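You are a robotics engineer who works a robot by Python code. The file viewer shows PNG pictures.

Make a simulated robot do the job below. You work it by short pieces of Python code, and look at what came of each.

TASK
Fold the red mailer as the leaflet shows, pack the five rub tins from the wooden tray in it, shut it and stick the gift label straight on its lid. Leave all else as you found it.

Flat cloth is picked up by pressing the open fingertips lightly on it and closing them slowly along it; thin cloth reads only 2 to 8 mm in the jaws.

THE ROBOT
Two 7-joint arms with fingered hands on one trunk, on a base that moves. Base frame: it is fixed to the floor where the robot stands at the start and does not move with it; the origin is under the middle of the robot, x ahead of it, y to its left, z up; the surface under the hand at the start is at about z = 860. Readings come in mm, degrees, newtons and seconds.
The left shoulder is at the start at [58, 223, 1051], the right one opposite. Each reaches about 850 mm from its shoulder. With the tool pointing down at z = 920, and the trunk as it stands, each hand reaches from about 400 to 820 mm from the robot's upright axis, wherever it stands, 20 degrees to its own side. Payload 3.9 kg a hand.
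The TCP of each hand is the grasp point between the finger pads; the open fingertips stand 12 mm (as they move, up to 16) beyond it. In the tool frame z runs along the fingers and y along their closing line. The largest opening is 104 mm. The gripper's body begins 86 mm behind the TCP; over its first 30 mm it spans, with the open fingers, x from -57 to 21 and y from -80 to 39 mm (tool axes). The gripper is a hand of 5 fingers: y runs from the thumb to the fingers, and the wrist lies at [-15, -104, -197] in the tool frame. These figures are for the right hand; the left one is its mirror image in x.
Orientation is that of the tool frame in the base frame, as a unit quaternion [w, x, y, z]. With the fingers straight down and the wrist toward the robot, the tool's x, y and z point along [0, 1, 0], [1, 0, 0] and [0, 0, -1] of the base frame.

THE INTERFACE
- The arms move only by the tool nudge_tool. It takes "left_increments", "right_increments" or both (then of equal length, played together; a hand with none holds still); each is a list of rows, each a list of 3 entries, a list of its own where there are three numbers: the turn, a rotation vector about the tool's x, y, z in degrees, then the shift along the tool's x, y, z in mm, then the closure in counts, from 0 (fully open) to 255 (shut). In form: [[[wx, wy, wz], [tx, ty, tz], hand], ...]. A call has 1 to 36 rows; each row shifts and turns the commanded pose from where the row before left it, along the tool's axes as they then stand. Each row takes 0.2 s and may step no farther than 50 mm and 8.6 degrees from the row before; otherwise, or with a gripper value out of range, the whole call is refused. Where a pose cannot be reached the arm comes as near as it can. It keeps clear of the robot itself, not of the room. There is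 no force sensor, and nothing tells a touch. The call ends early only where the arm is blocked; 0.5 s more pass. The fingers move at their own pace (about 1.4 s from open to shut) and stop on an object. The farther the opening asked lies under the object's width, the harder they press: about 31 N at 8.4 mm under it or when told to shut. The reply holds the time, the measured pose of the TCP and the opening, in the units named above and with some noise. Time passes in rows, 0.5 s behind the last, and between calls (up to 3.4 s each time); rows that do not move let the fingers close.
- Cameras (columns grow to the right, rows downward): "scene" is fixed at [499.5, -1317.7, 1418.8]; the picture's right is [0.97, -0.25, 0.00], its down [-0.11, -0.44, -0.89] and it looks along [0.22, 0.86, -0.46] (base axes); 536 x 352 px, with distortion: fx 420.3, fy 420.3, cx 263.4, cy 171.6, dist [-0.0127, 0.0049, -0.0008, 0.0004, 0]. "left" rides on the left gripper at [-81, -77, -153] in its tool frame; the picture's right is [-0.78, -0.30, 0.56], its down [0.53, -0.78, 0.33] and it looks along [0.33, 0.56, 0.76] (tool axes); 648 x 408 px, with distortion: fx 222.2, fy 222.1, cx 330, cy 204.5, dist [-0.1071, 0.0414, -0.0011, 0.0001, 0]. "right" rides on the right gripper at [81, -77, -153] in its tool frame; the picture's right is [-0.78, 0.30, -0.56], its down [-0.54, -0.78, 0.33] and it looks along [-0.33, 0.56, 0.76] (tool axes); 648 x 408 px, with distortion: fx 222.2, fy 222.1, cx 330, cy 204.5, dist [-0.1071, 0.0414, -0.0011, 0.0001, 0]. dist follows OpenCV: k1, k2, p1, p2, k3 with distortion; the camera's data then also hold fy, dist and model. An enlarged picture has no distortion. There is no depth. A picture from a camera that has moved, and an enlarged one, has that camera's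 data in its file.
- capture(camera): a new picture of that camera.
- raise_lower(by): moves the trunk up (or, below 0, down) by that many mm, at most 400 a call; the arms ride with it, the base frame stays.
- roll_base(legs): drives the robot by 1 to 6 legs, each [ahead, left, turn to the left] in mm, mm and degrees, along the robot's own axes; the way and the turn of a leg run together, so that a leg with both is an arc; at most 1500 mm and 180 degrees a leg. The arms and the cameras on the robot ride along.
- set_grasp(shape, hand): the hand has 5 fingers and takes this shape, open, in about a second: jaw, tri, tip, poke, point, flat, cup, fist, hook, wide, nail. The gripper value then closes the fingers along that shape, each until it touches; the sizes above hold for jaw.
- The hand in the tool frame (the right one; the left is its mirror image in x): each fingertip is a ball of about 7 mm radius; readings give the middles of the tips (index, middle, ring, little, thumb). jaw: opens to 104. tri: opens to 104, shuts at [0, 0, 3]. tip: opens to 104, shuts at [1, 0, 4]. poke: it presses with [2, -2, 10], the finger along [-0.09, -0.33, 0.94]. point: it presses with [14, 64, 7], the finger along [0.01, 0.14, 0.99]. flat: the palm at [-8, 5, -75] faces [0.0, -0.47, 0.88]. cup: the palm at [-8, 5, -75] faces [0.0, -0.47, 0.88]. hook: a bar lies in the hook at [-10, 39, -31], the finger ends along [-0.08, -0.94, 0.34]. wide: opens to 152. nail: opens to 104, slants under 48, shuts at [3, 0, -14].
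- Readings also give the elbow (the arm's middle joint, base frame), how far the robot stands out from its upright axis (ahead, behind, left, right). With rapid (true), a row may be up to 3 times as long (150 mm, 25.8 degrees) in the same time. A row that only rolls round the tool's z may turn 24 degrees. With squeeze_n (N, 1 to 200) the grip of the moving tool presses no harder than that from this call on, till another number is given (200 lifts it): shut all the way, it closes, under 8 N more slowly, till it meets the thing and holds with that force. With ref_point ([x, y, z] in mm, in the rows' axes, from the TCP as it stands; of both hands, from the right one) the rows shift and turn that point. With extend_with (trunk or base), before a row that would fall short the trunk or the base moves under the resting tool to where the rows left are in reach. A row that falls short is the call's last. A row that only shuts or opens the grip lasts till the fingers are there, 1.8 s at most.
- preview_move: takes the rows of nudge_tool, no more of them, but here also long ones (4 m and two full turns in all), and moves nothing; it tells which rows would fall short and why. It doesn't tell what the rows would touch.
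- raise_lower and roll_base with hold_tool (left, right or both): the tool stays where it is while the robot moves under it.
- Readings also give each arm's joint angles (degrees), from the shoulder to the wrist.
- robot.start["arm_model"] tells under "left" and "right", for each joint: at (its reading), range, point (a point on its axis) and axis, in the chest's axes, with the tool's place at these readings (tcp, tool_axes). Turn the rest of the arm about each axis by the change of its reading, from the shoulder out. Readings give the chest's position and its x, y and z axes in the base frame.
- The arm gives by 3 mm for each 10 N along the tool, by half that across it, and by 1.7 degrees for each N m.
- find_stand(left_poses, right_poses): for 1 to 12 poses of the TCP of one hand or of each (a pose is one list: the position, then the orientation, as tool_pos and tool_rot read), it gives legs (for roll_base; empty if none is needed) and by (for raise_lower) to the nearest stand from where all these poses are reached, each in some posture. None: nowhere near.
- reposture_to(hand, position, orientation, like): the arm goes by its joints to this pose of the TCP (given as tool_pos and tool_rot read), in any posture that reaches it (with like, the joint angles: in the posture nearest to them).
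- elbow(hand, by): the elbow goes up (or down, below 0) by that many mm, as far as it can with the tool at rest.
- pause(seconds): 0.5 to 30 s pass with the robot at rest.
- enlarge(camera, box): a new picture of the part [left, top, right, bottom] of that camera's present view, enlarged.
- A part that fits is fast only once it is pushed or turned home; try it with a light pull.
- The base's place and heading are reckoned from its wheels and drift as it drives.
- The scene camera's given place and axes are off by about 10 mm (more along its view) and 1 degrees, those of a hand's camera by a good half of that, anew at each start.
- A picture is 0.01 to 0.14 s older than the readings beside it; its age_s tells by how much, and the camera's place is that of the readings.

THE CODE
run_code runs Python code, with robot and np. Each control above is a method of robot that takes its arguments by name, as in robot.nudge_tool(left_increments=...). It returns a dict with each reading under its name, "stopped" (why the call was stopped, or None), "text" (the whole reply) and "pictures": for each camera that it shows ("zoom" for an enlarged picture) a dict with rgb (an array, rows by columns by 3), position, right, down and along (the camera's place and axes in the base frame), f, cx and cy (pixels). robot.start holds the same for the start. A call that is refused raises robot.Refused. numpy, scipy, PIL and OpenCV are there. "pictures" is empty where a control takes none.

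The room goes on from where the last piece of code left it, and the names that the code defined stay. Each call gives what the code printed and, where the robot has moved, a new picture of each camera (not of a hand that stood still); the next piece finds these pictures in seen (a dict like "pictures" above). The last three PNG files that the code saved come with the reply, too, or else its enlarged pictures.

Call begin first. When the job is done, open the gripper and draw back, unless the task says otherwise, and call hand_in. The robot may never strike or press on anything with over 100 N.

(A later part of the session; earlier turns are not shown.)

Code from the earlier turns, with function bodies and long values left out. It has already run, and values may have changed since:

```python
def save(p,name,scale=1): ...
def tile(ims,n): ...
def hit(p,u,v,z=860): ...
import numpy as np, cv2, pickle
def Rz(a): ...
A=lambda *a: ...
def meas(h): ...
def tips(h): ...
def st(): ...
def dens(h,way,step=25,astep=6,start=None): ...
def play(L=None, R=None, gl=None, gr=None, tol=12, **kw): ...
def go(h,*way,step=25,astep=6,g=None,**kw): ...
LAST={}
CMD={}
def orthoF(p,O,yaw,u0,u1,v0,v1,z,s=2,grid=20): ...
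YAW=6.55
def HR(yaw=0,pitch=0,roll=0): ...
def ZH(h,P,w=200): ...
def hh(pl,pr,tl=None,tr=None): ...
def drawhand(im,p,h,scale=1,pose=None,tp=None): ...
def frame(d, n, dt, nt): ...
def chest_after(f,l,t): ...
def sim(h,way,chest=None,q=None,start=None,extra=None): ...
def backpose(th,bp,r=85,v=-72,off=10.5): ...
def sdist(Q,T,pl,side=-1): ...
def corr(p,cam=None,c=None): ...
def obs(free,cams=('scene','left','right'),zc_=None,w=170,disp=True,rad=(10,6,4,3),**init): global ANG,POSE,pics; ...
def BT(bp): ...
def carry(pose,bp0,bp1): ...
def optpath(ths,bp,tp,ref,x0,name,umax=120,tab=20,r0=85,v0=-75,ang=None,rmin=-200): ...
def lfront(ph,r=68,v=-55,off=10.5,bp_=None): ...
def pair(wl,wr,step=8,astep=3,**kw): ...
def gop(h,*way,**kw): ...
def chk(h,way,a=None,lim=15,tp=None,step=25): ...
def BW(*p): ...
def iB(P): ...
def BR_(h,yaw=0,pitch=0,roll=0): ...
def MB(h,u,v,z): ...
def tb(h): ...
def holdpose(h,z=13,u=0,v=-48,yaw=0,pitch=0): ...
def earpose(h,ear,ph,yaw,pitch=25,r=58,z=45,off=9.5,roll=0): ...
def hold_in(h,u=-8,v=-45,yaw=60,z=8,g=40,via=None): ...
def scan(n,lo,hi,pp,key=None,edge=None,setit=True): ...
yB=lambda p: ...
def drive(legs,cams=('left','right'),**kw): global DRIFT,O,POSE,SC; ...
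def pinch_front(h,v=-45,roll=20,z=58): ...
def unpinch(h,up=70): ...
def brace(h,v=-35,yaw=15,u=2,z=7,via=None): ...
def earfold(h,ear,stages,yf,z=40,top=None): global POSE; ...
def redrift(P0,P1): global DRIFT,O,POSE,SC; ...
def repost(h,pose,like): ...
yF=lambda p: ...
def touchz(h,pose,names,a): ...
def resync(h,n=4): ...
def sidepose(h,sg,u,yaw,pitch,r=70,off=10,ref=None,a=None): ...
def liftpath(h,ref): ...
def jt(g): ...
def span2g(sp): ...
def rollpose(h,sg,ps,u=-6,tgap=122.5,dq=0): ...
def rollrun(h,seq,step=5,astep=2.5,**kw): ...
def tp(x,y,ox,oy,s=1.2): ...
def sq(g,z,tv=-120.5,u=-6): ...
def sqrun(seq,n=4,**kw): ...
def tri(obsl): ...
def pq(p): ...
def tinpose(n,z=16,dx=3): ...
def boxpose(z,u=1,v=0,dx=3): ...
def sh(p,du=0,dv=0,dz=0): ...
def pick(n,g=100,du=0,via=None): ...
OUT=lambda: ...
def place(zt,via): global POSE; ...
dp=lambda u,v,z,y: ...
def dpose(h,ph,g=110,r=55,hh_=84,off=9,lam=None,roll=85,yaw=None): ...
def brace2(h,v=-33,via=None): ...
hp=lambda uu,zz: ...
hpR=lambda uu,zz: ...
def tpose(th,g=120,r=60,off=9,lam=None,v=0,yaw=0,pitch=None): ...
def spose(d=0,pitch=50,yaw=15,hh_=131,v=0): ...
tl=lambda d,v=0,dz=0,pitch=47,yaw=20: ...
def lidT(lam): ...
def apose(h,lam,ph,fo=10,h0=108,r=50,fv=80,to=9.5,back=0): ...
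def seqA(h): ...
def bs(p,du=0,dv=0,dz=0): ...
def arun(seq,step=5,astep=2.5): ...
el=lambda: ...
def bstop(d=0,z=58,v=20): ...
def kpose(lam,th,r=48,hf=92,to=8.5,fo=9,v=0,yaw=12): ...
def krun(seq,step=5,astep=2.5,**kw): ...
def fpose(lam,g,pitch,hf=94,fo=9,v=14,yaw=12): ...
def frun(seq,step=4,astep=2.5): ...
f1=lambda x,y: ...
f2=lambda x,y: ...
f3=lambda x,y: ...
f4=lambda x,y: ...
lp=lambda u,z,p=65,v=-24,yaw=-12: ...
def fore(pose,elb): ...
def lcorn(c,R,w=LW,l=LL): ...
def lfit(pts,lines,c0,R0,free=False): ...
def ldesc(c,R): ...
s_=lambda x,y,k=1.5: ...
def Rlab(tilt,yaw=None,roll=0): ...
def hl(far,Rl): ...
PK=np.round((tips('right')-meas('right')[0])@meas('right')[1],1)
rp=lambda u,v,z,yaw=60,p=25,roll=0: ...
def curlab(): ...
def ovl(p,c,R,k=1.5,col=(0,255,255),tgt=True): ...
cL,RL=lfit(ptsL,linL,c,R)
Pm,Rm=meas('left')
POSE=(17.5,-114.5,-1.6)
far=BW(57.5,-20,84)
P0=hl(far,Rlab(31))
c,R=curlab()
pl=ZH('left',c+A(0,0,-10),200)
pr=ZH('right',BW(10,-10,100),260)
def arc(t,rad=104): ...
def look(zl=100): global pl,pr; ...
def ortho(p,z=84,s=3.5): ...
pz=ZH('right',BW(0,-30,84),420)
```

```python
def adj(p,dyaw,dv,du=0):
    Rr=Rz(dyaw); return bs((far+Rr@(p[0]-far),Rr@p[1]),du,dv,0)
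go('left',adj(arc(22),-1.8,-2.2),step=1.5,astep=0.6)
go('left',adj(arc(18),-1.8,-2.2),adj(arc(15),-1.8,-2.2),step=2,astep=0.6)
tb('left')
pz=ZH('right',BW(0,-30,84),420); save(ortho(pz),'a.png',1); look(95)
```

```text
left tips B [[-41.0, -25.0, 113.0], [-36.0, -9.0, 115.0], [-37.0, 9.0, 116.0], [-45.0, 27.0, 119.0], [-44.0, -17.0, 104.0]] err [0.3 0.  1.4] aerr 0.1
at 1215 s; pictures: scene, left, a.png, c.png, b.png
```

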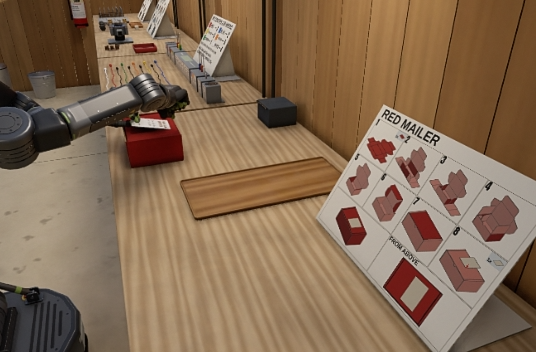

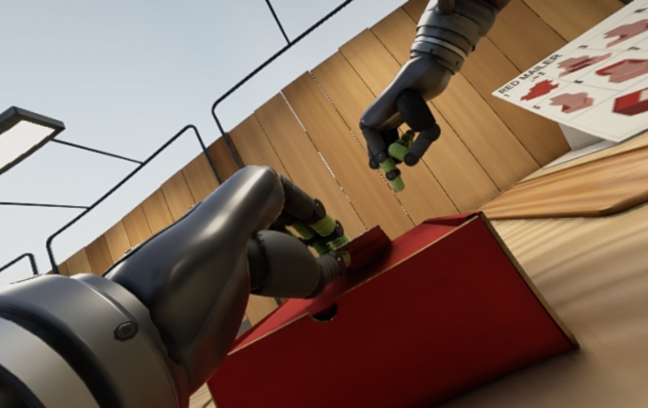

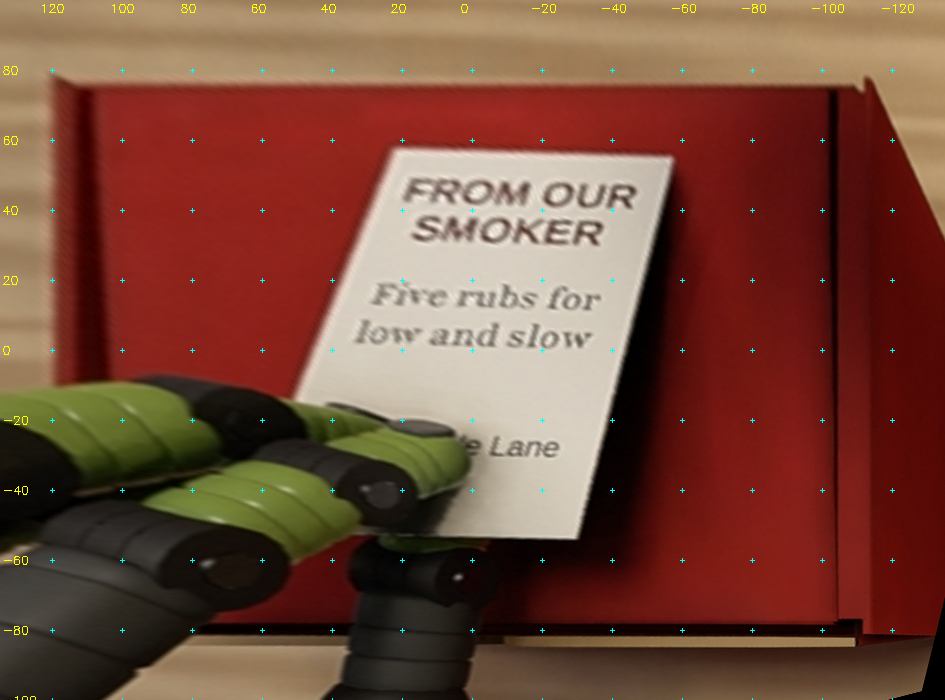

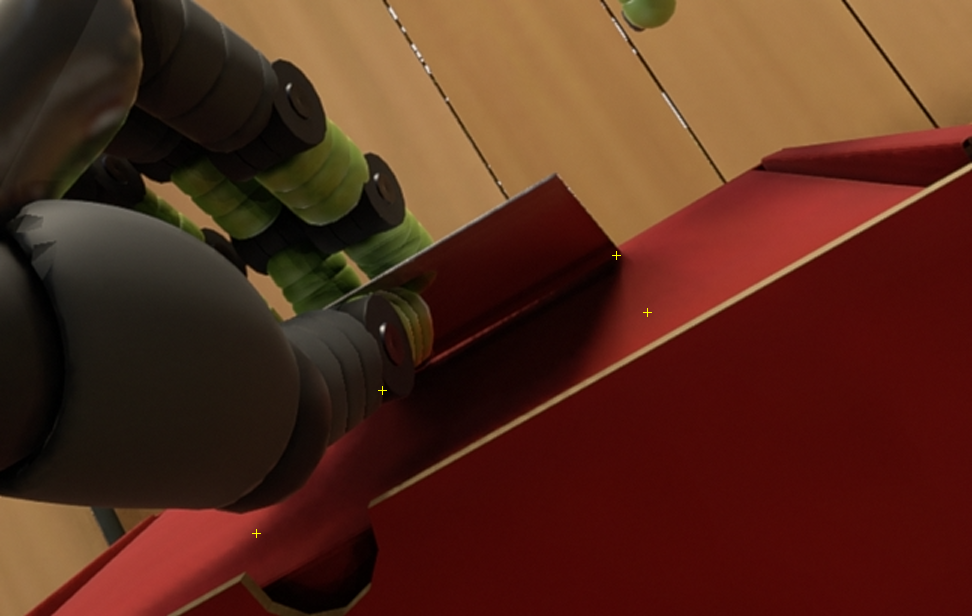

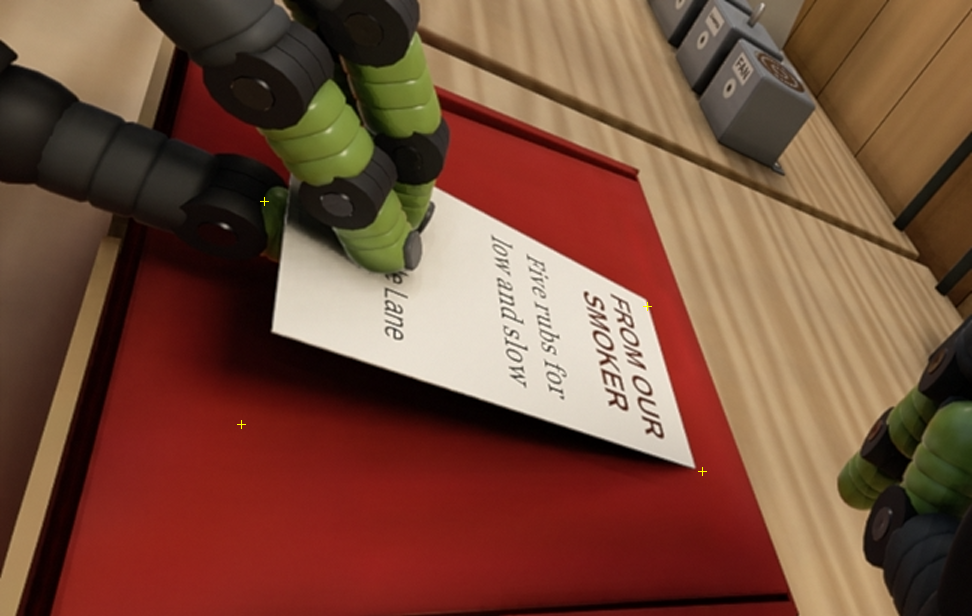

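```python
go('left',adj(arc(15),-0.7,-2.2),adj(arc(13.5),-0.7,-2.2),step=1,astep=0.4)
tb('left')
pz=ZH('right',BW(0,-30,84),420); a1=ortho(pz)
TL=(tips('left')-meas('left')[0])@meas('left')[1]
q=rp(48,-20,106,62,30)
print(hh(CMD['left'],q,TL,PK),hh(bs(CMD['left'],0,0,10),rp(48,-20,92,62,30),TL,PK))
gop('right',rp(52,-50,125,62,30),q,step=8)
tb('right'); 
pz=ZH('right',BW(0,-20,84),380); save(tile([a1,ortho(pz)],2),'a.png',0.9)
pl=ZH('left',BW(15,-25,100),210); pr=ZH('right',BW(30,-20,95),160); save(pl['rgb'],'c.png',1.3); save(pr['rgb'],'b.png',1.3)
```

```text
left tips B [[-43.0, -26.0, 111.0], [-39.0, -10.0, 113.0], [-39.0, 8.0, 114.0], [-48.0, 26.0, 117.0], [-46.0, -17.0, 102.0]] err [-1.   1.   2.1] aerr 0.4
(54, 'middle2', 'thumb3') (53, 'middle2', 'palm')
right tips B [[48.0, -19.0, 106.0], [45.0, -47.0, 148.0], [57.0, -61.0, 153.0], [65.0, -71.0, 157.0], [34.0, -37.0, 143.0]] err [-0.4  1.2  0.2] aerr 0.4
at 1219 s; pictures: scene, right, a.png, c.png, b.png
```

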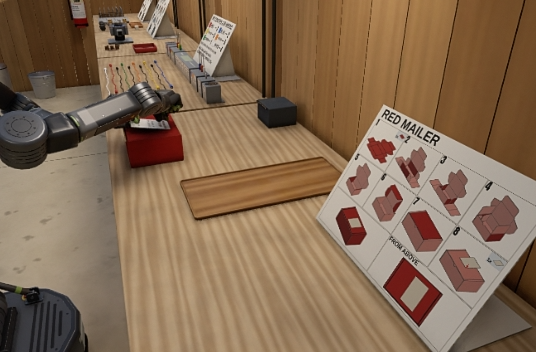

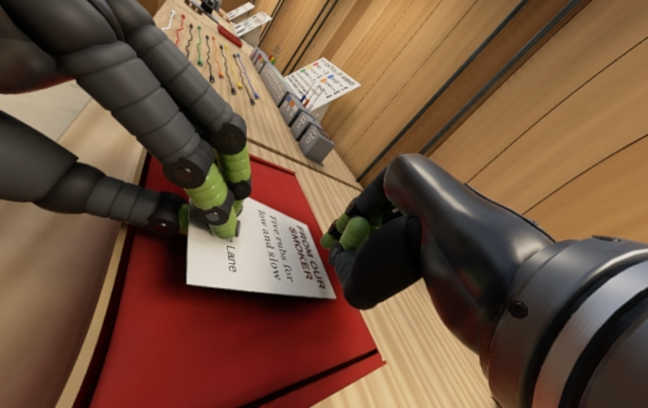

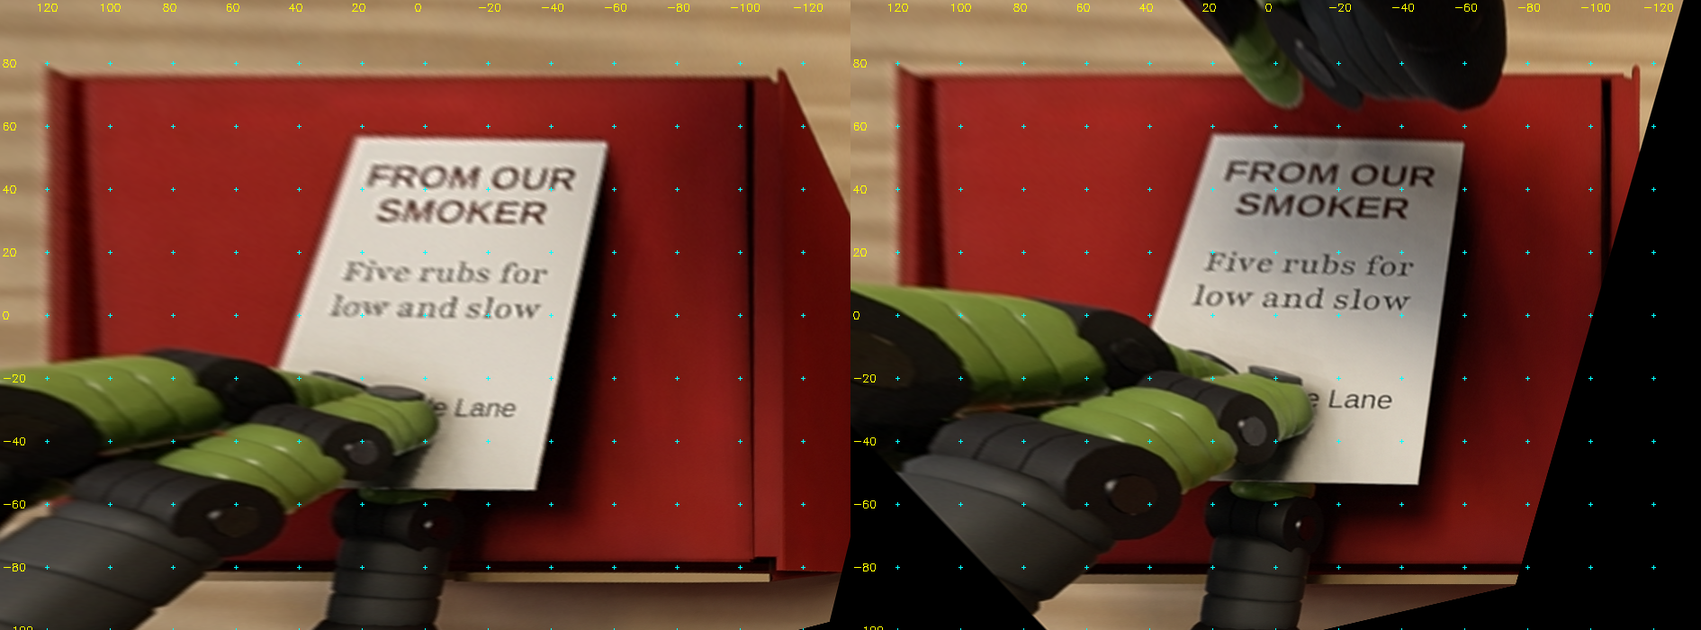

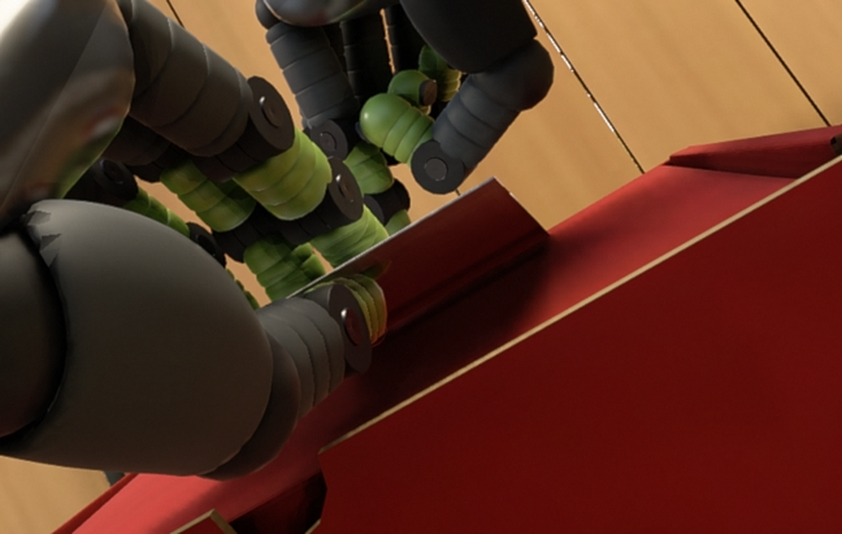

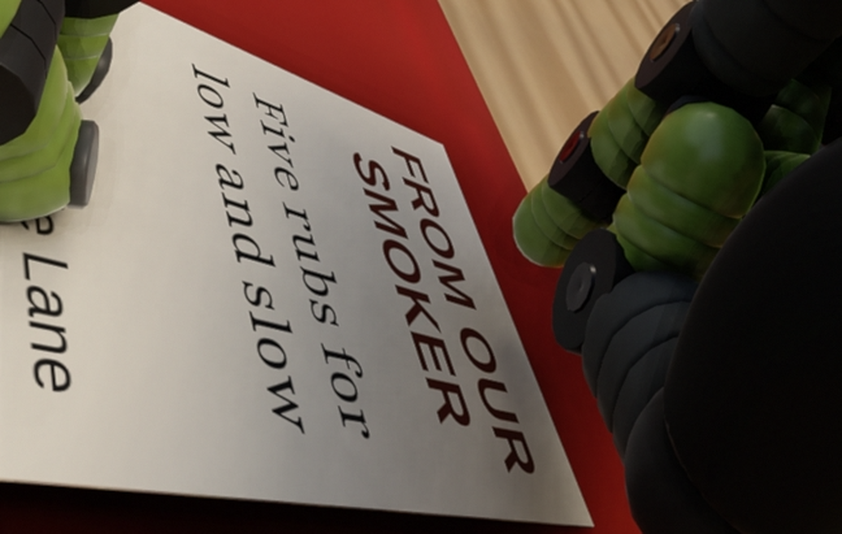

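```python
go('left',adj(arc(13.5),0.1,-2.2),step=1,astep=0.4); tb('left')
ims=[]
for z in (99,96,94,92):
    go('right',rp(47,-21,z,62,30),step=2); print(z,end=' '); tb('right')
    ims.append(ZH('right',BW(47,-20,88),70)['rgb'])
save(tile(ims,2),'b.png',1)
pz=ZH('right',BW(0,-20,84),380); save(ortho(pz),'a.png',1)
```

```text
left tips B [[-42.0, -28.0, 109.0], [-38.0, -12.0, 111.0], [-39.0, 6.0, 112.0], [-48.0, 23.0, 115.0], [-47.0, -21.0, 101.0]] err [-0.7  0.  -0.2] aerr 0.2
99 right tips B [[47.0, -21.0, 99.0], [44.0, -49.0, 140.0], [56.0, -63.0, 146.0], [64.0, -73.0, 150.0], [33.0, -39.0, 136.0]] err [-0.4  0.4 -0. ] aerr 0.2
96 right tips B [[48.0, -21.0, 98.0], [46.0, -49.0, 140.0], [58.0, -63.0, 145.0], [66.0, -73.0, 149.0], [35.0, -39.0, 135.0]] err [1.3 0.5 2.2] aerr 0.4
94 right tips B [[49.0, -20.0, 95.0], [46.0, -49.0, 136.0], [57.0, -64.0, 142.0], [66.0, -73.0, 146.0], [35.0, -40.0, 132.0]] err [1.2 0.1 0.9] aerr 0.2
92 right tips B [[48.0, -20.0, 94.0], [44.0, -49.0, 135.0], [56.0, -63.0, 140.0], [64.0, -72.0, 144.0], [33.0, -39.0, 130.0]] err [-0.3  0.7  1.4] aerr 0.2
at 1223 s; pictures: scene, right, b.png, a.png
```

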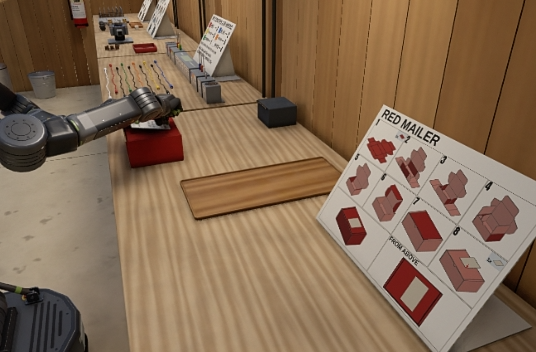

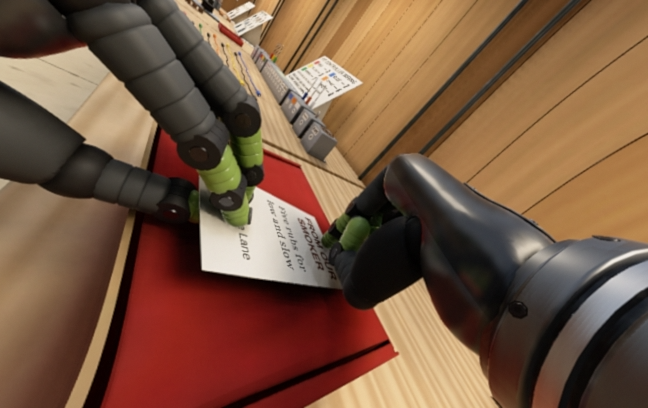

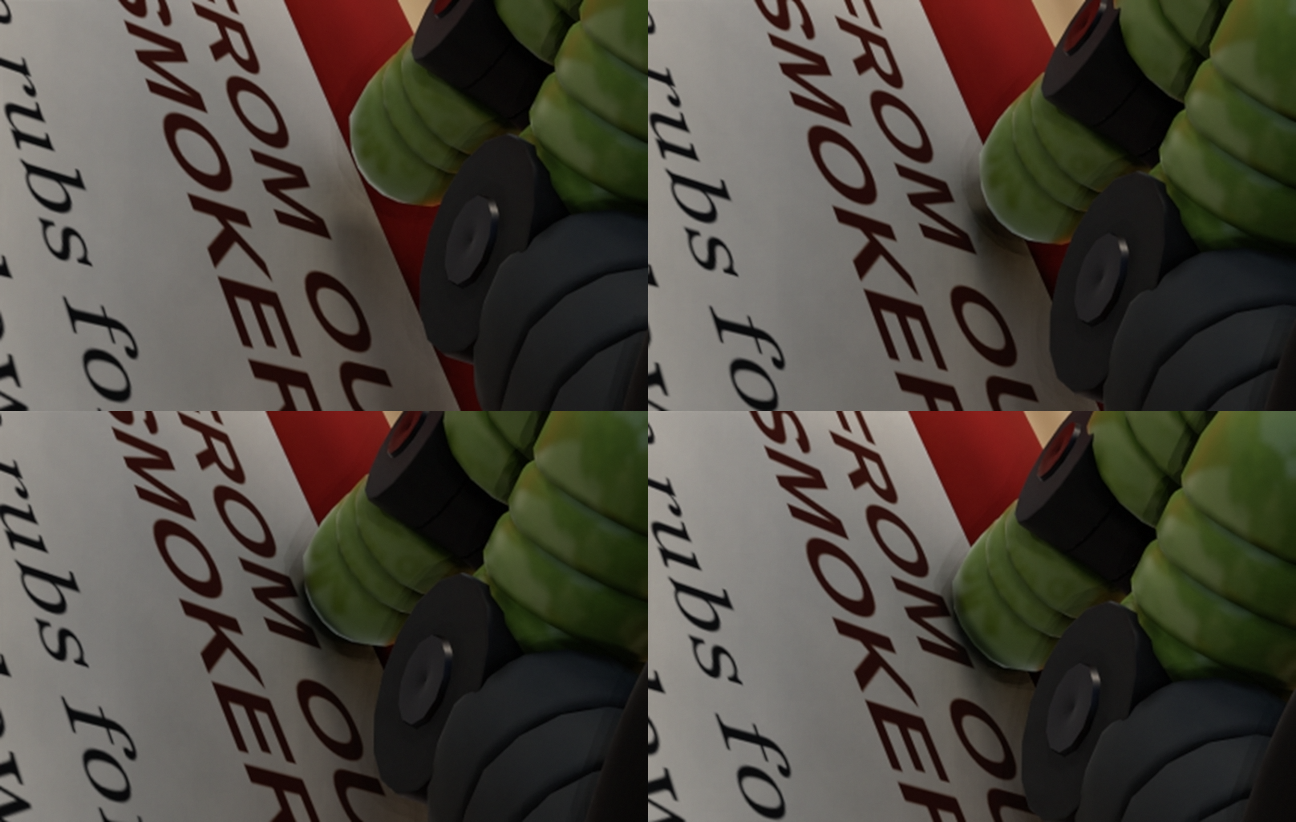

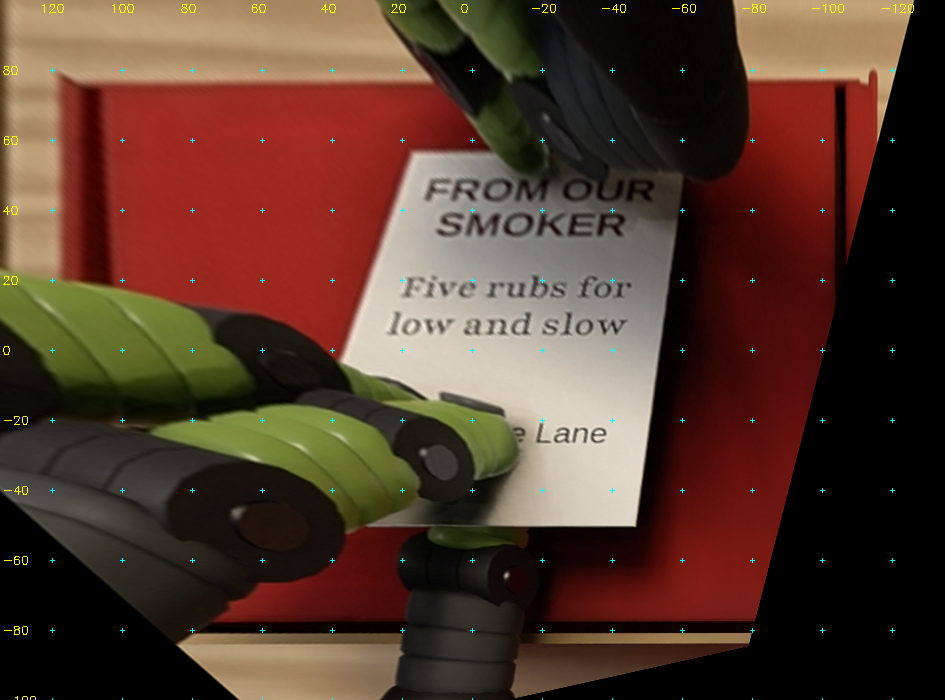

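```python
go('right',rp(47,-21,96,62,30),rp(43,-21,97,62,30),step=2)
ims=[]
for z in (93,91,89.5):
    go('right',rp(43,-21,z,62,30),step=2); print(z,end=' '); tb('right')
    ims.append(ZH('right',BW(43,-20,88),70)['rgb'])
ims.append(ZH('left',BW(0,-25,100),150)['rgb'])
tb('left')
save(tile(ims,2),'b.png',1)
pz=ZH('right',BW(0,-20,84),380); save(ortho(pz),'a.png',1)
```

```text
93 right tips B [[45.0, -19.0, 96.0], [40.0, -49.0, 137.0], [52.0, -63.0, 142.0], [61.0, -72.0, 146.0], [29.0, -39.0, 132.0]] err [-0.2  0.8  2.3] aerr 0.2
91 right tips B [[45.0, -19.0, 95.0], [40.0, -49.0, 136.0], [52.0, -63.0, 142.0], [61.0, -73.0, 146.0], [29.0, -39.0, 132.0]] err [0.  0.7 3.8] aerr 0.1
89.5 right tips B [[46.0, -18.0, 93.0], [40.0, -49.0, 135.0], [51.0, -64.0, 140.0], [60.0, -73.0, 144.0], [29.0, -40.0, 130.0]] err [-0.4  0.4  4.2] aerr 0.4
left tips B [[-43.0, -28.0, 109.0], [-39.0, -12.0, 110.0], [-39.0, 6.0, 112.0], [-48.0, 23.0, 115.0], [-47.0, -21.0, 100.0]] err [-0.8  0.1 -0.4] aerr 0.2
at 1227 s; pictures: scene, right, b.png, a.png
```

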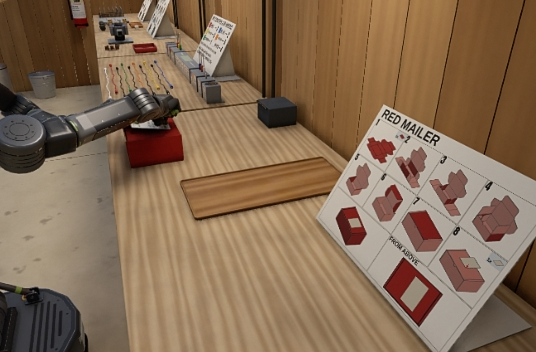

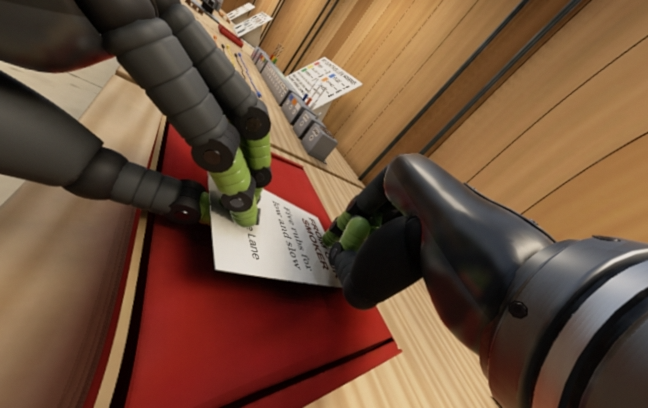

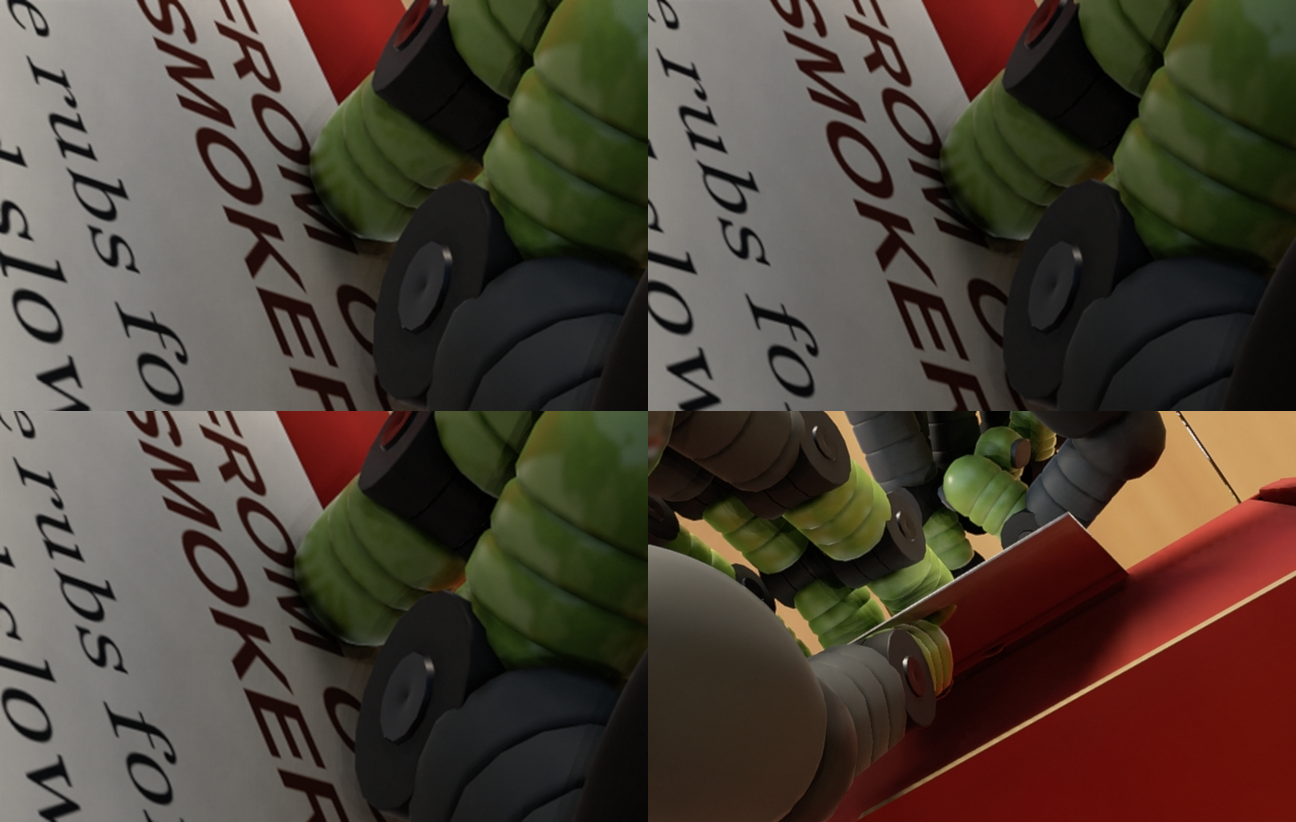

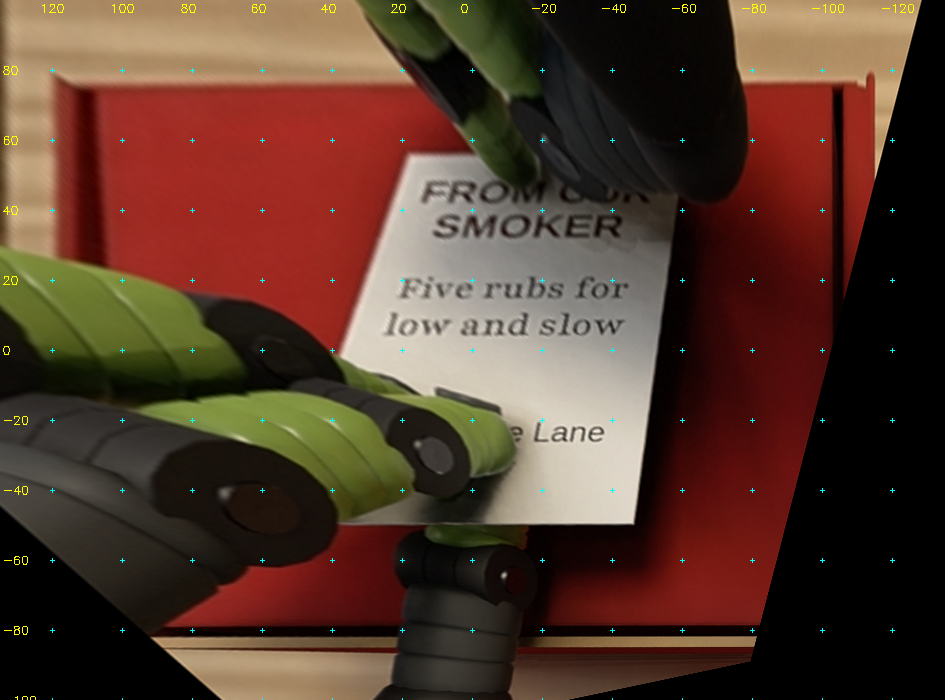

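```python
Q0=CMD['left']
play(L=[bs(Q0,0,0,1.5),bs(Q0,0,0,3),bs(Q0,0,0,4.5)],gl=[246,237,228])
tb('left'); tb('right'); print(LAST['left_gripper_width'])
pz=ZH('right',BW(0,-20,84),380); save(ortho(pz),'a.png',1)
save(ZH('left',BW(-20,-25,100),150)['rgb'],'c.png',1.3)
```

```text
left tips B [[-39.0, -29.0, 119.0], [-35.0, -10.0, 120.0], [-37.0, 6.0, 120.0], [-46.0, 24.0, 123.0], [-48.0, -20.0, 99.0]] err [-0.3  0.6 -0.2] aerr 0.2
right tips B [[44.0, -17.0, 94.0], [40.0, -48.0, 135.0], [51.0, -62.0, 141.0], [60.0, -72.0, 144.0], [29.0, -38.0, 131.0]] err [-0.6  1.8  4.3] aerr 0.4
11.7
at 1229 s; pictures: scene, left, a.png, c.png
```

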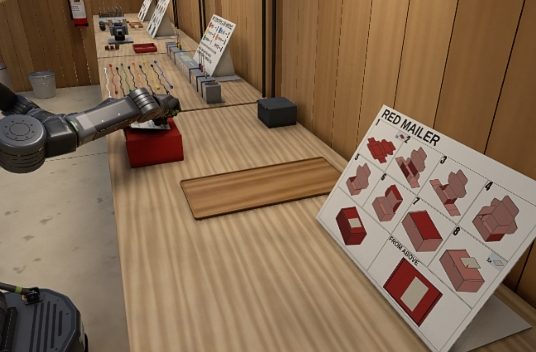

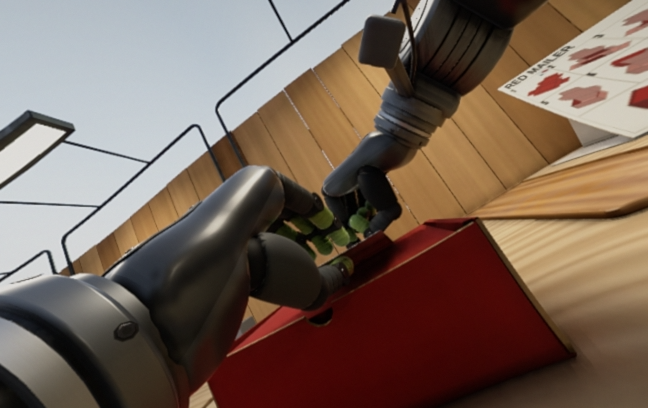

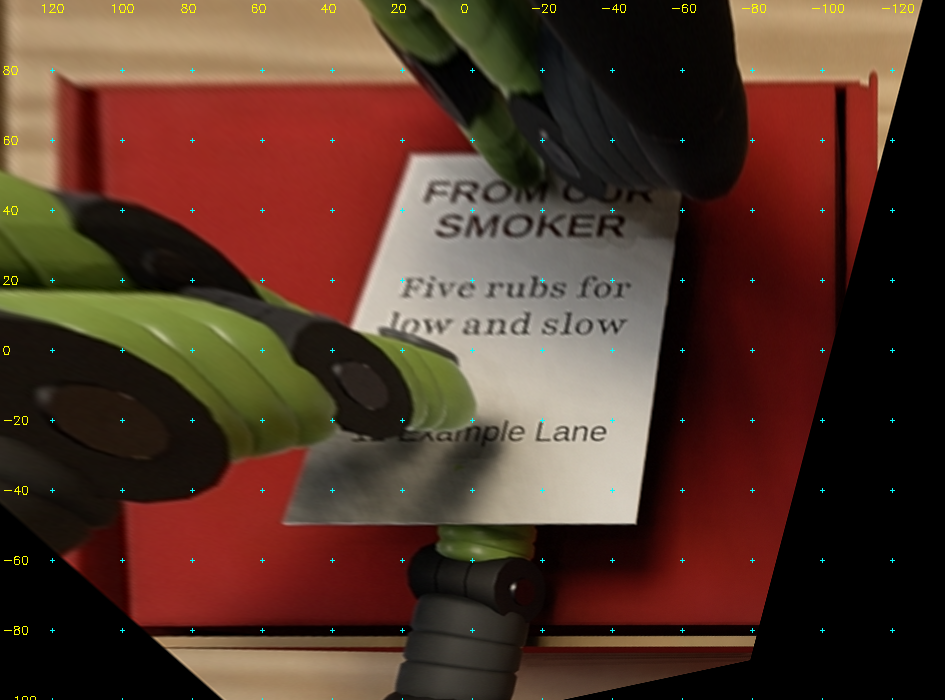

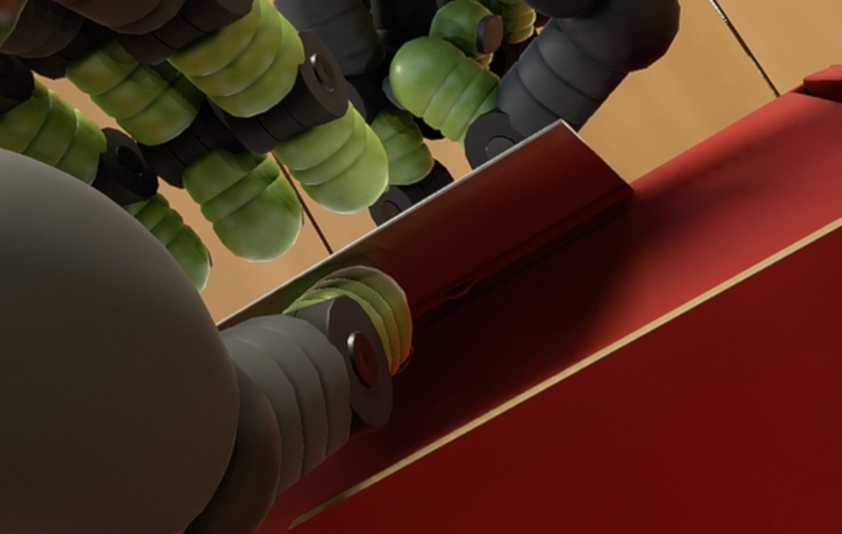

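```python
Q1=CMD['left']
go('left',bs(Q1,-8,0,1.5),bs(Q1,-14,0,2),step=1.5)
tb('left'); tb('right')
a1=ortho(ZH('right',BW(0,-20,84),380))
go('left',bs(Q1,-28,0,2.5),step=1.5)
tb('left'); tb('right')
pz=ZH('right',BW(0,-20,84),380); save(tile([a1,ortho(pz)],2),'a.png',0.9)
save(ZH('left',BW(-20,-25,100),150)['rgb'],'c.png',1.3)
```

```text
left tips B [[-54.0, -28.0, 123.0], [-51.0, -9.0, 124.0], [-53.0, 7.0, 124.0], [-61.0, 24.0, 127.0], [-64.0, -20.0, 103.0]] err [-1.9  1.   1.5] aerr 0.2
right tips B [[43.0, -20.0, 95.0], [40.0, -48.0, 137.0], [52.0, -63.0, 143.0], [60.0, -72.0, 147.0], [29.0, -38.0, 133.0]] err [0.1 1.6 6.5] aerr 0.5
left tips B [[-67.0, -26.0, 124.0], [-65.0, -10.0, 125.0], [-65.0, 8.0, 128.0], [-72.0, 25.0, 134.0], [-76.0, -18.0, 102.0]] err [-1.9  1.6  0.3] aerr 0.1
right tips B [[41.0, -23.0, 94.0], [40.0, -48.0, 135.0], [52.0, -63.0, 141.0], [60.0, -72.0, 145.0], [29.0, -39.0, 131.0]] err [-0.2  1.1  4.7] aerr 0.2
at 1234 s; pictures: scene, left, a.png, c.png
```

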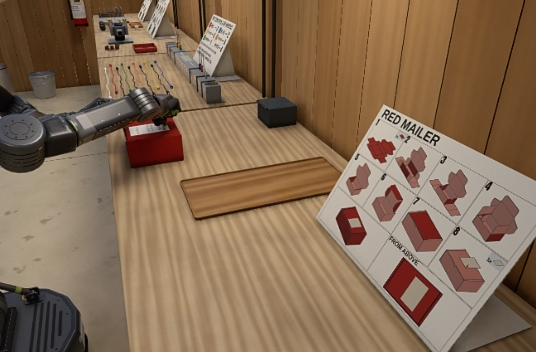

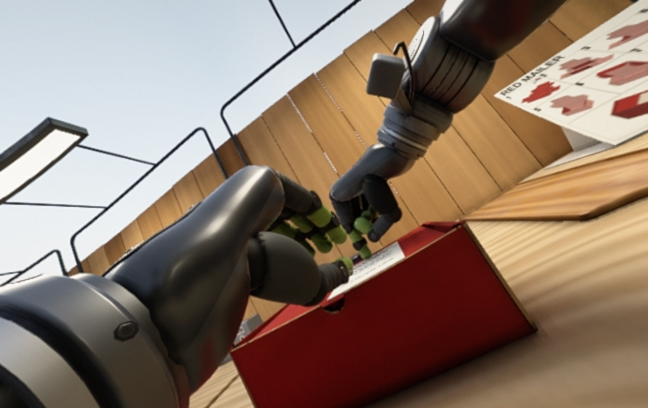

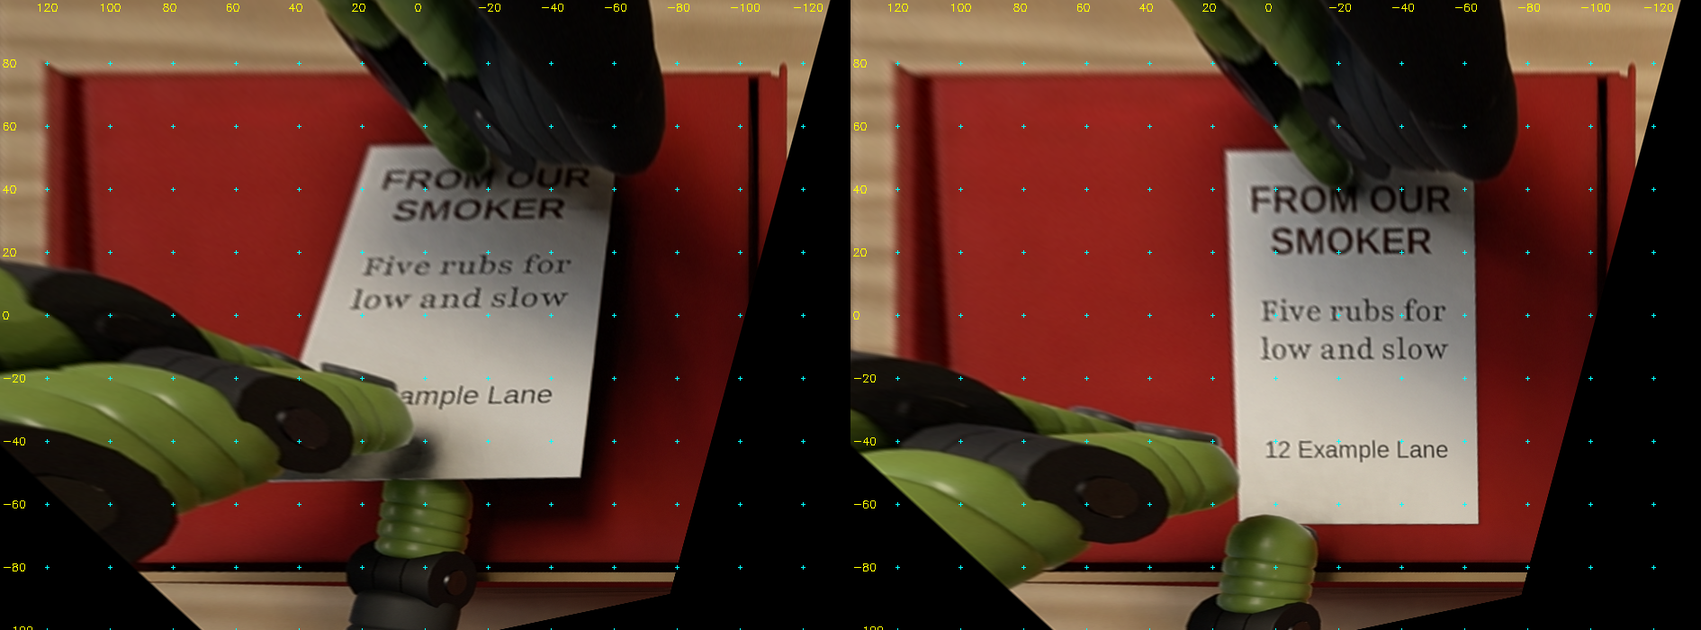

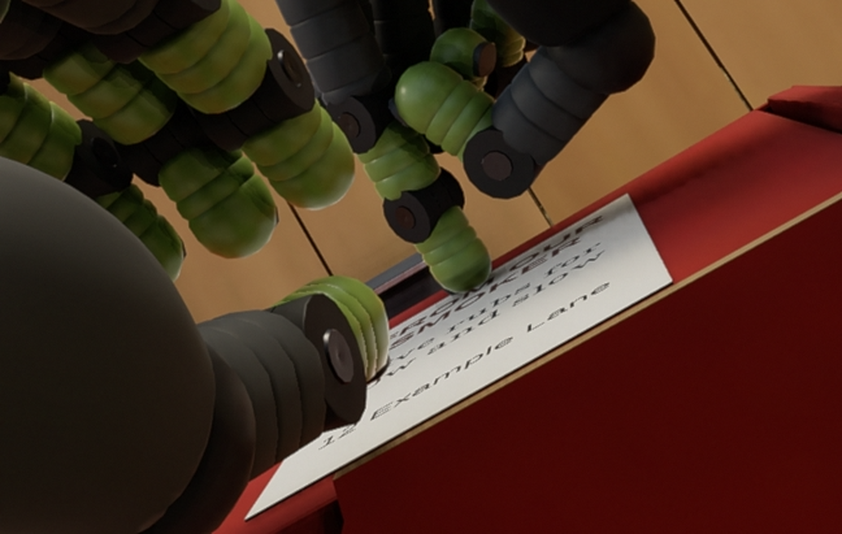

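```python
Q2=CMD['left']
way=[bs(Q2,-25,10,25),(BW(-90,70,175),HR(-20,50,0)),(BW(10,130,190),HR(-50,20,0))]
sim('left',way)
TL=(tips('left')-meas('left')[0])@meas('left')[1]
print([hh(w,CMD['right'],TL,PK) for w in dens('left',way,40,15)])
chk('left',way)
gop('left',*way,step=15)
tb('right'); el()
pzl=ZH('left',BW(0,-10,84),360); pz=ZH('right',BW(0,-20,84),380)
save(tile([ortho(pzl),ortho(pz)],2),'a.png',0.9)
```

```text
[ 34  23 -68 112 -59 -60  84] e 0.0 wd 385 elb [-393  220   79] 
[ 48  44 -64 126 -16 -54  74] e 0.0 wd 323 elb [-378  325  172] 
[ 81  43 -72  82  96 -44 -18] e 0.1 wd 503 elb [-313  318  296] 
[(75, 'index1', 'camera'), (101, 'index2', 'camera'), (112, 'middle2', 'palm'), (126, 'index3', 'palm'), (114, 'index2', 'palm'), (111, 'index2', 'palm'), (120, 'index2', 'palm')]
left min clearances {}
right tips B [[40.0, -23.0, 95.0], [39.0, -48.0, 136.0], [51.0, -62.0, 142.0], [59.0, -71.0, 146.0], [28.0, -38.0, 132.0]] err [-1.2  1.9  5.7] aerr 0.2
elbows [-316.  327.  340.] [-291. -447.  210.]
at 1238 s; pictures: scene, left, a.png
```

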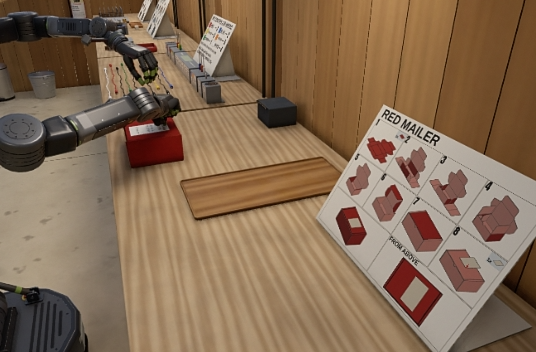

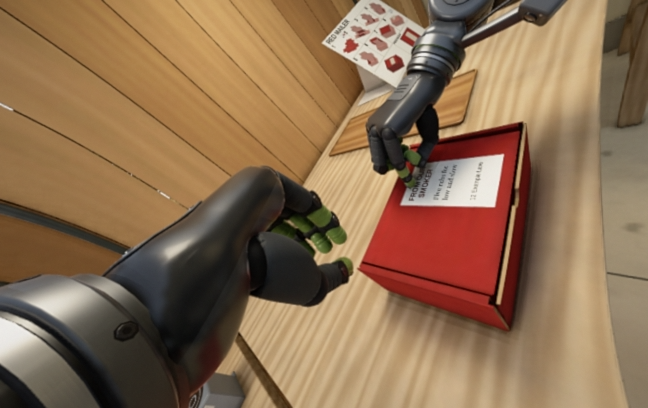

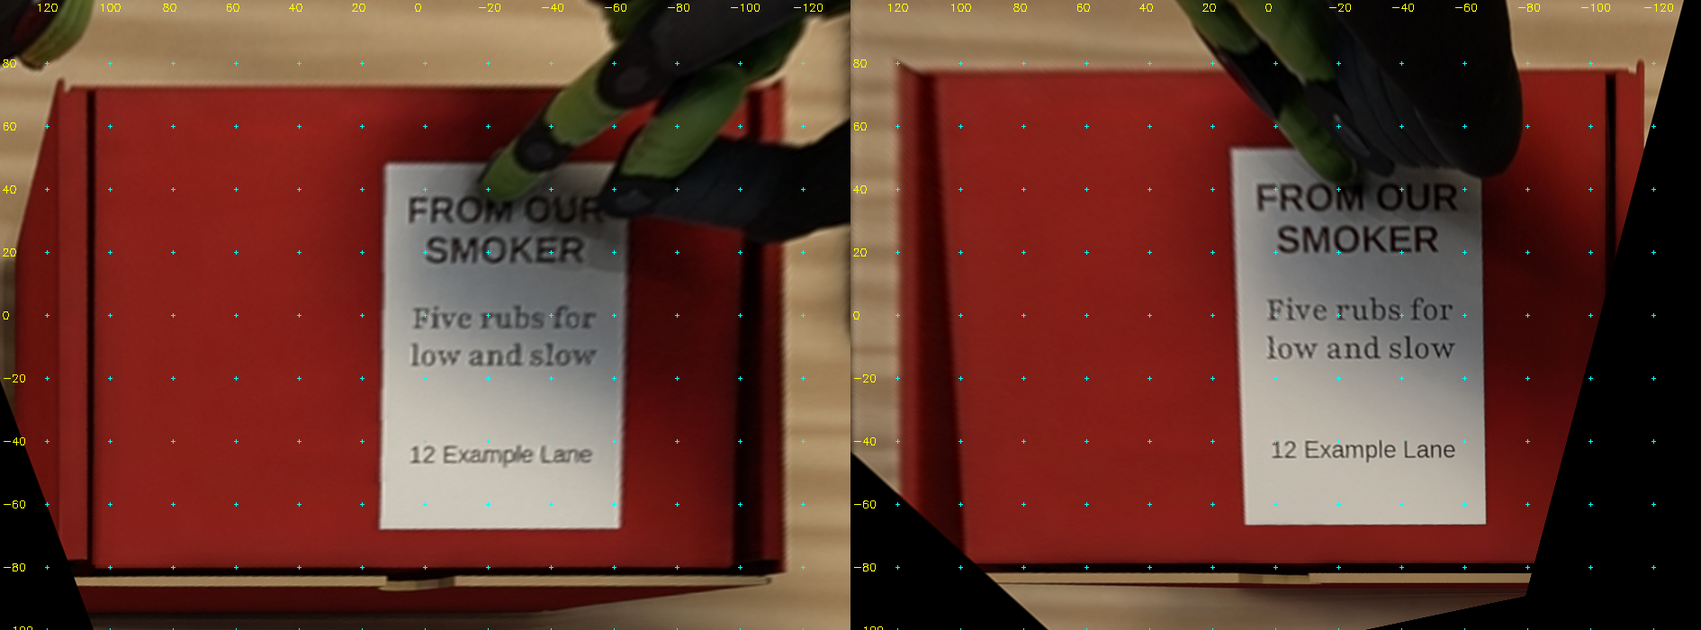

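```python
r=robot.enlarge(camera='scene',box=[368,250,458,330]); zz=r['pictures']['zoom']; im=zz['rgb']; print(im.shape)
red=((im[...,0].astype(int)-im[...,1]>35)|(im.sum(-1)<110)).astype(np.uint8)
n,lab,stt,_=cv2.connectedComponentsWithStats(cv2.morphologyEx(red,cv2.MORPH_CLOSE,np.ones((3,3))))
cy,cx=np.array(im.shape[:2])//2
k=max(range(1,n),key=lambda i:stt[i,4]); m=(lab==k).astype(np.uint8)
cs,hi=cv2.findContours(m,cv2.RETR_CCOMP,cv2.CHAIN_APPROX_NONE)
cs=sorted(cs,key=cv2.contourArea,reverse=True)
q0=cv2.approxPolyDP(cs[0],6,True).reshape(-1,2); q1=cv2.approxPolyDP(cs[1],6,True).reshape(-1,2); print(q0,q1)
save(im,'b.png',1.8)
```

```text
(351, 536, 3)
[[223  31]
 [135 160]
 [294 336]
 [397 194]] [[281 114]
 [336 171]
 [262 269]
 [210 210]]
at 1238 s; pictures: b.png
```

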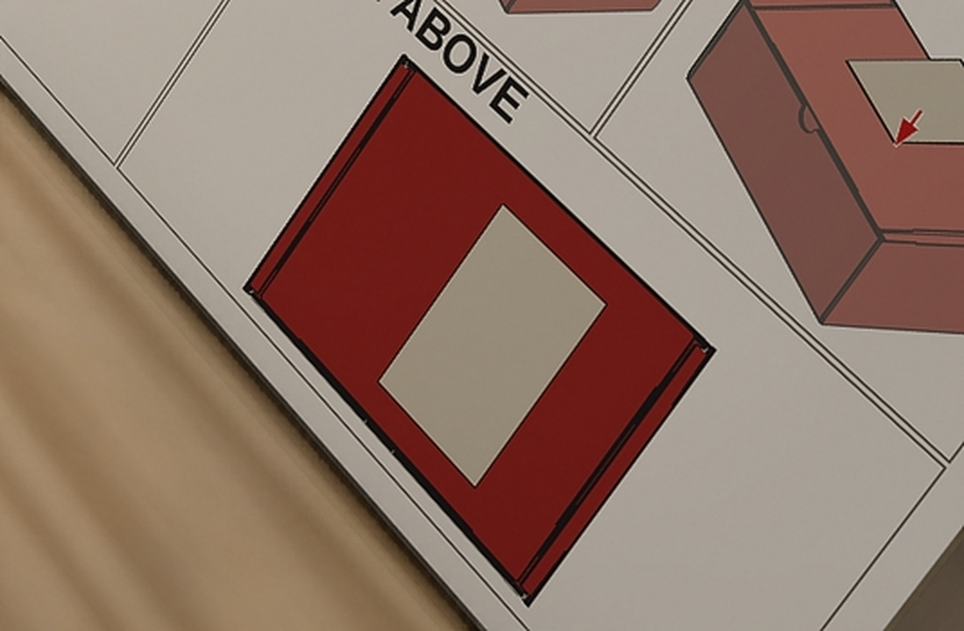

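```python
src=np.float32([[223.5,31],[397,194],[294,336],[135,160]]); 
dst=np.float32([[-114,80],[114,80],[114,-80],[-114,-80]])
H=cv2.getPerspectiveTransform(src,dst)
L4=cv2.perspectiveTransform(np.float32([[[279.5,113.5],[336.5,169],[263.5,270.5],[210,212]]]),H)[0]; print(L4,L4.mean(0))
S=np.array([[3.5,0,3.5*135],[0,-3.5,3.5*100],[0,0,1]])
w=cv2.warpPerspective(im,S@H,(945,700),flags=cv2.INTER_CUBIC)
save(tile([w,ortho(pzl)],2),'a.png',0.9)
```

```text
[[-17.16  58.87]
 [ 57.65  58.36]
 [ 57.29 -59.19]
 [-17.5  -58.85]] [20.07 -0.2 ]
at 1238 s; pictures: a.png
```

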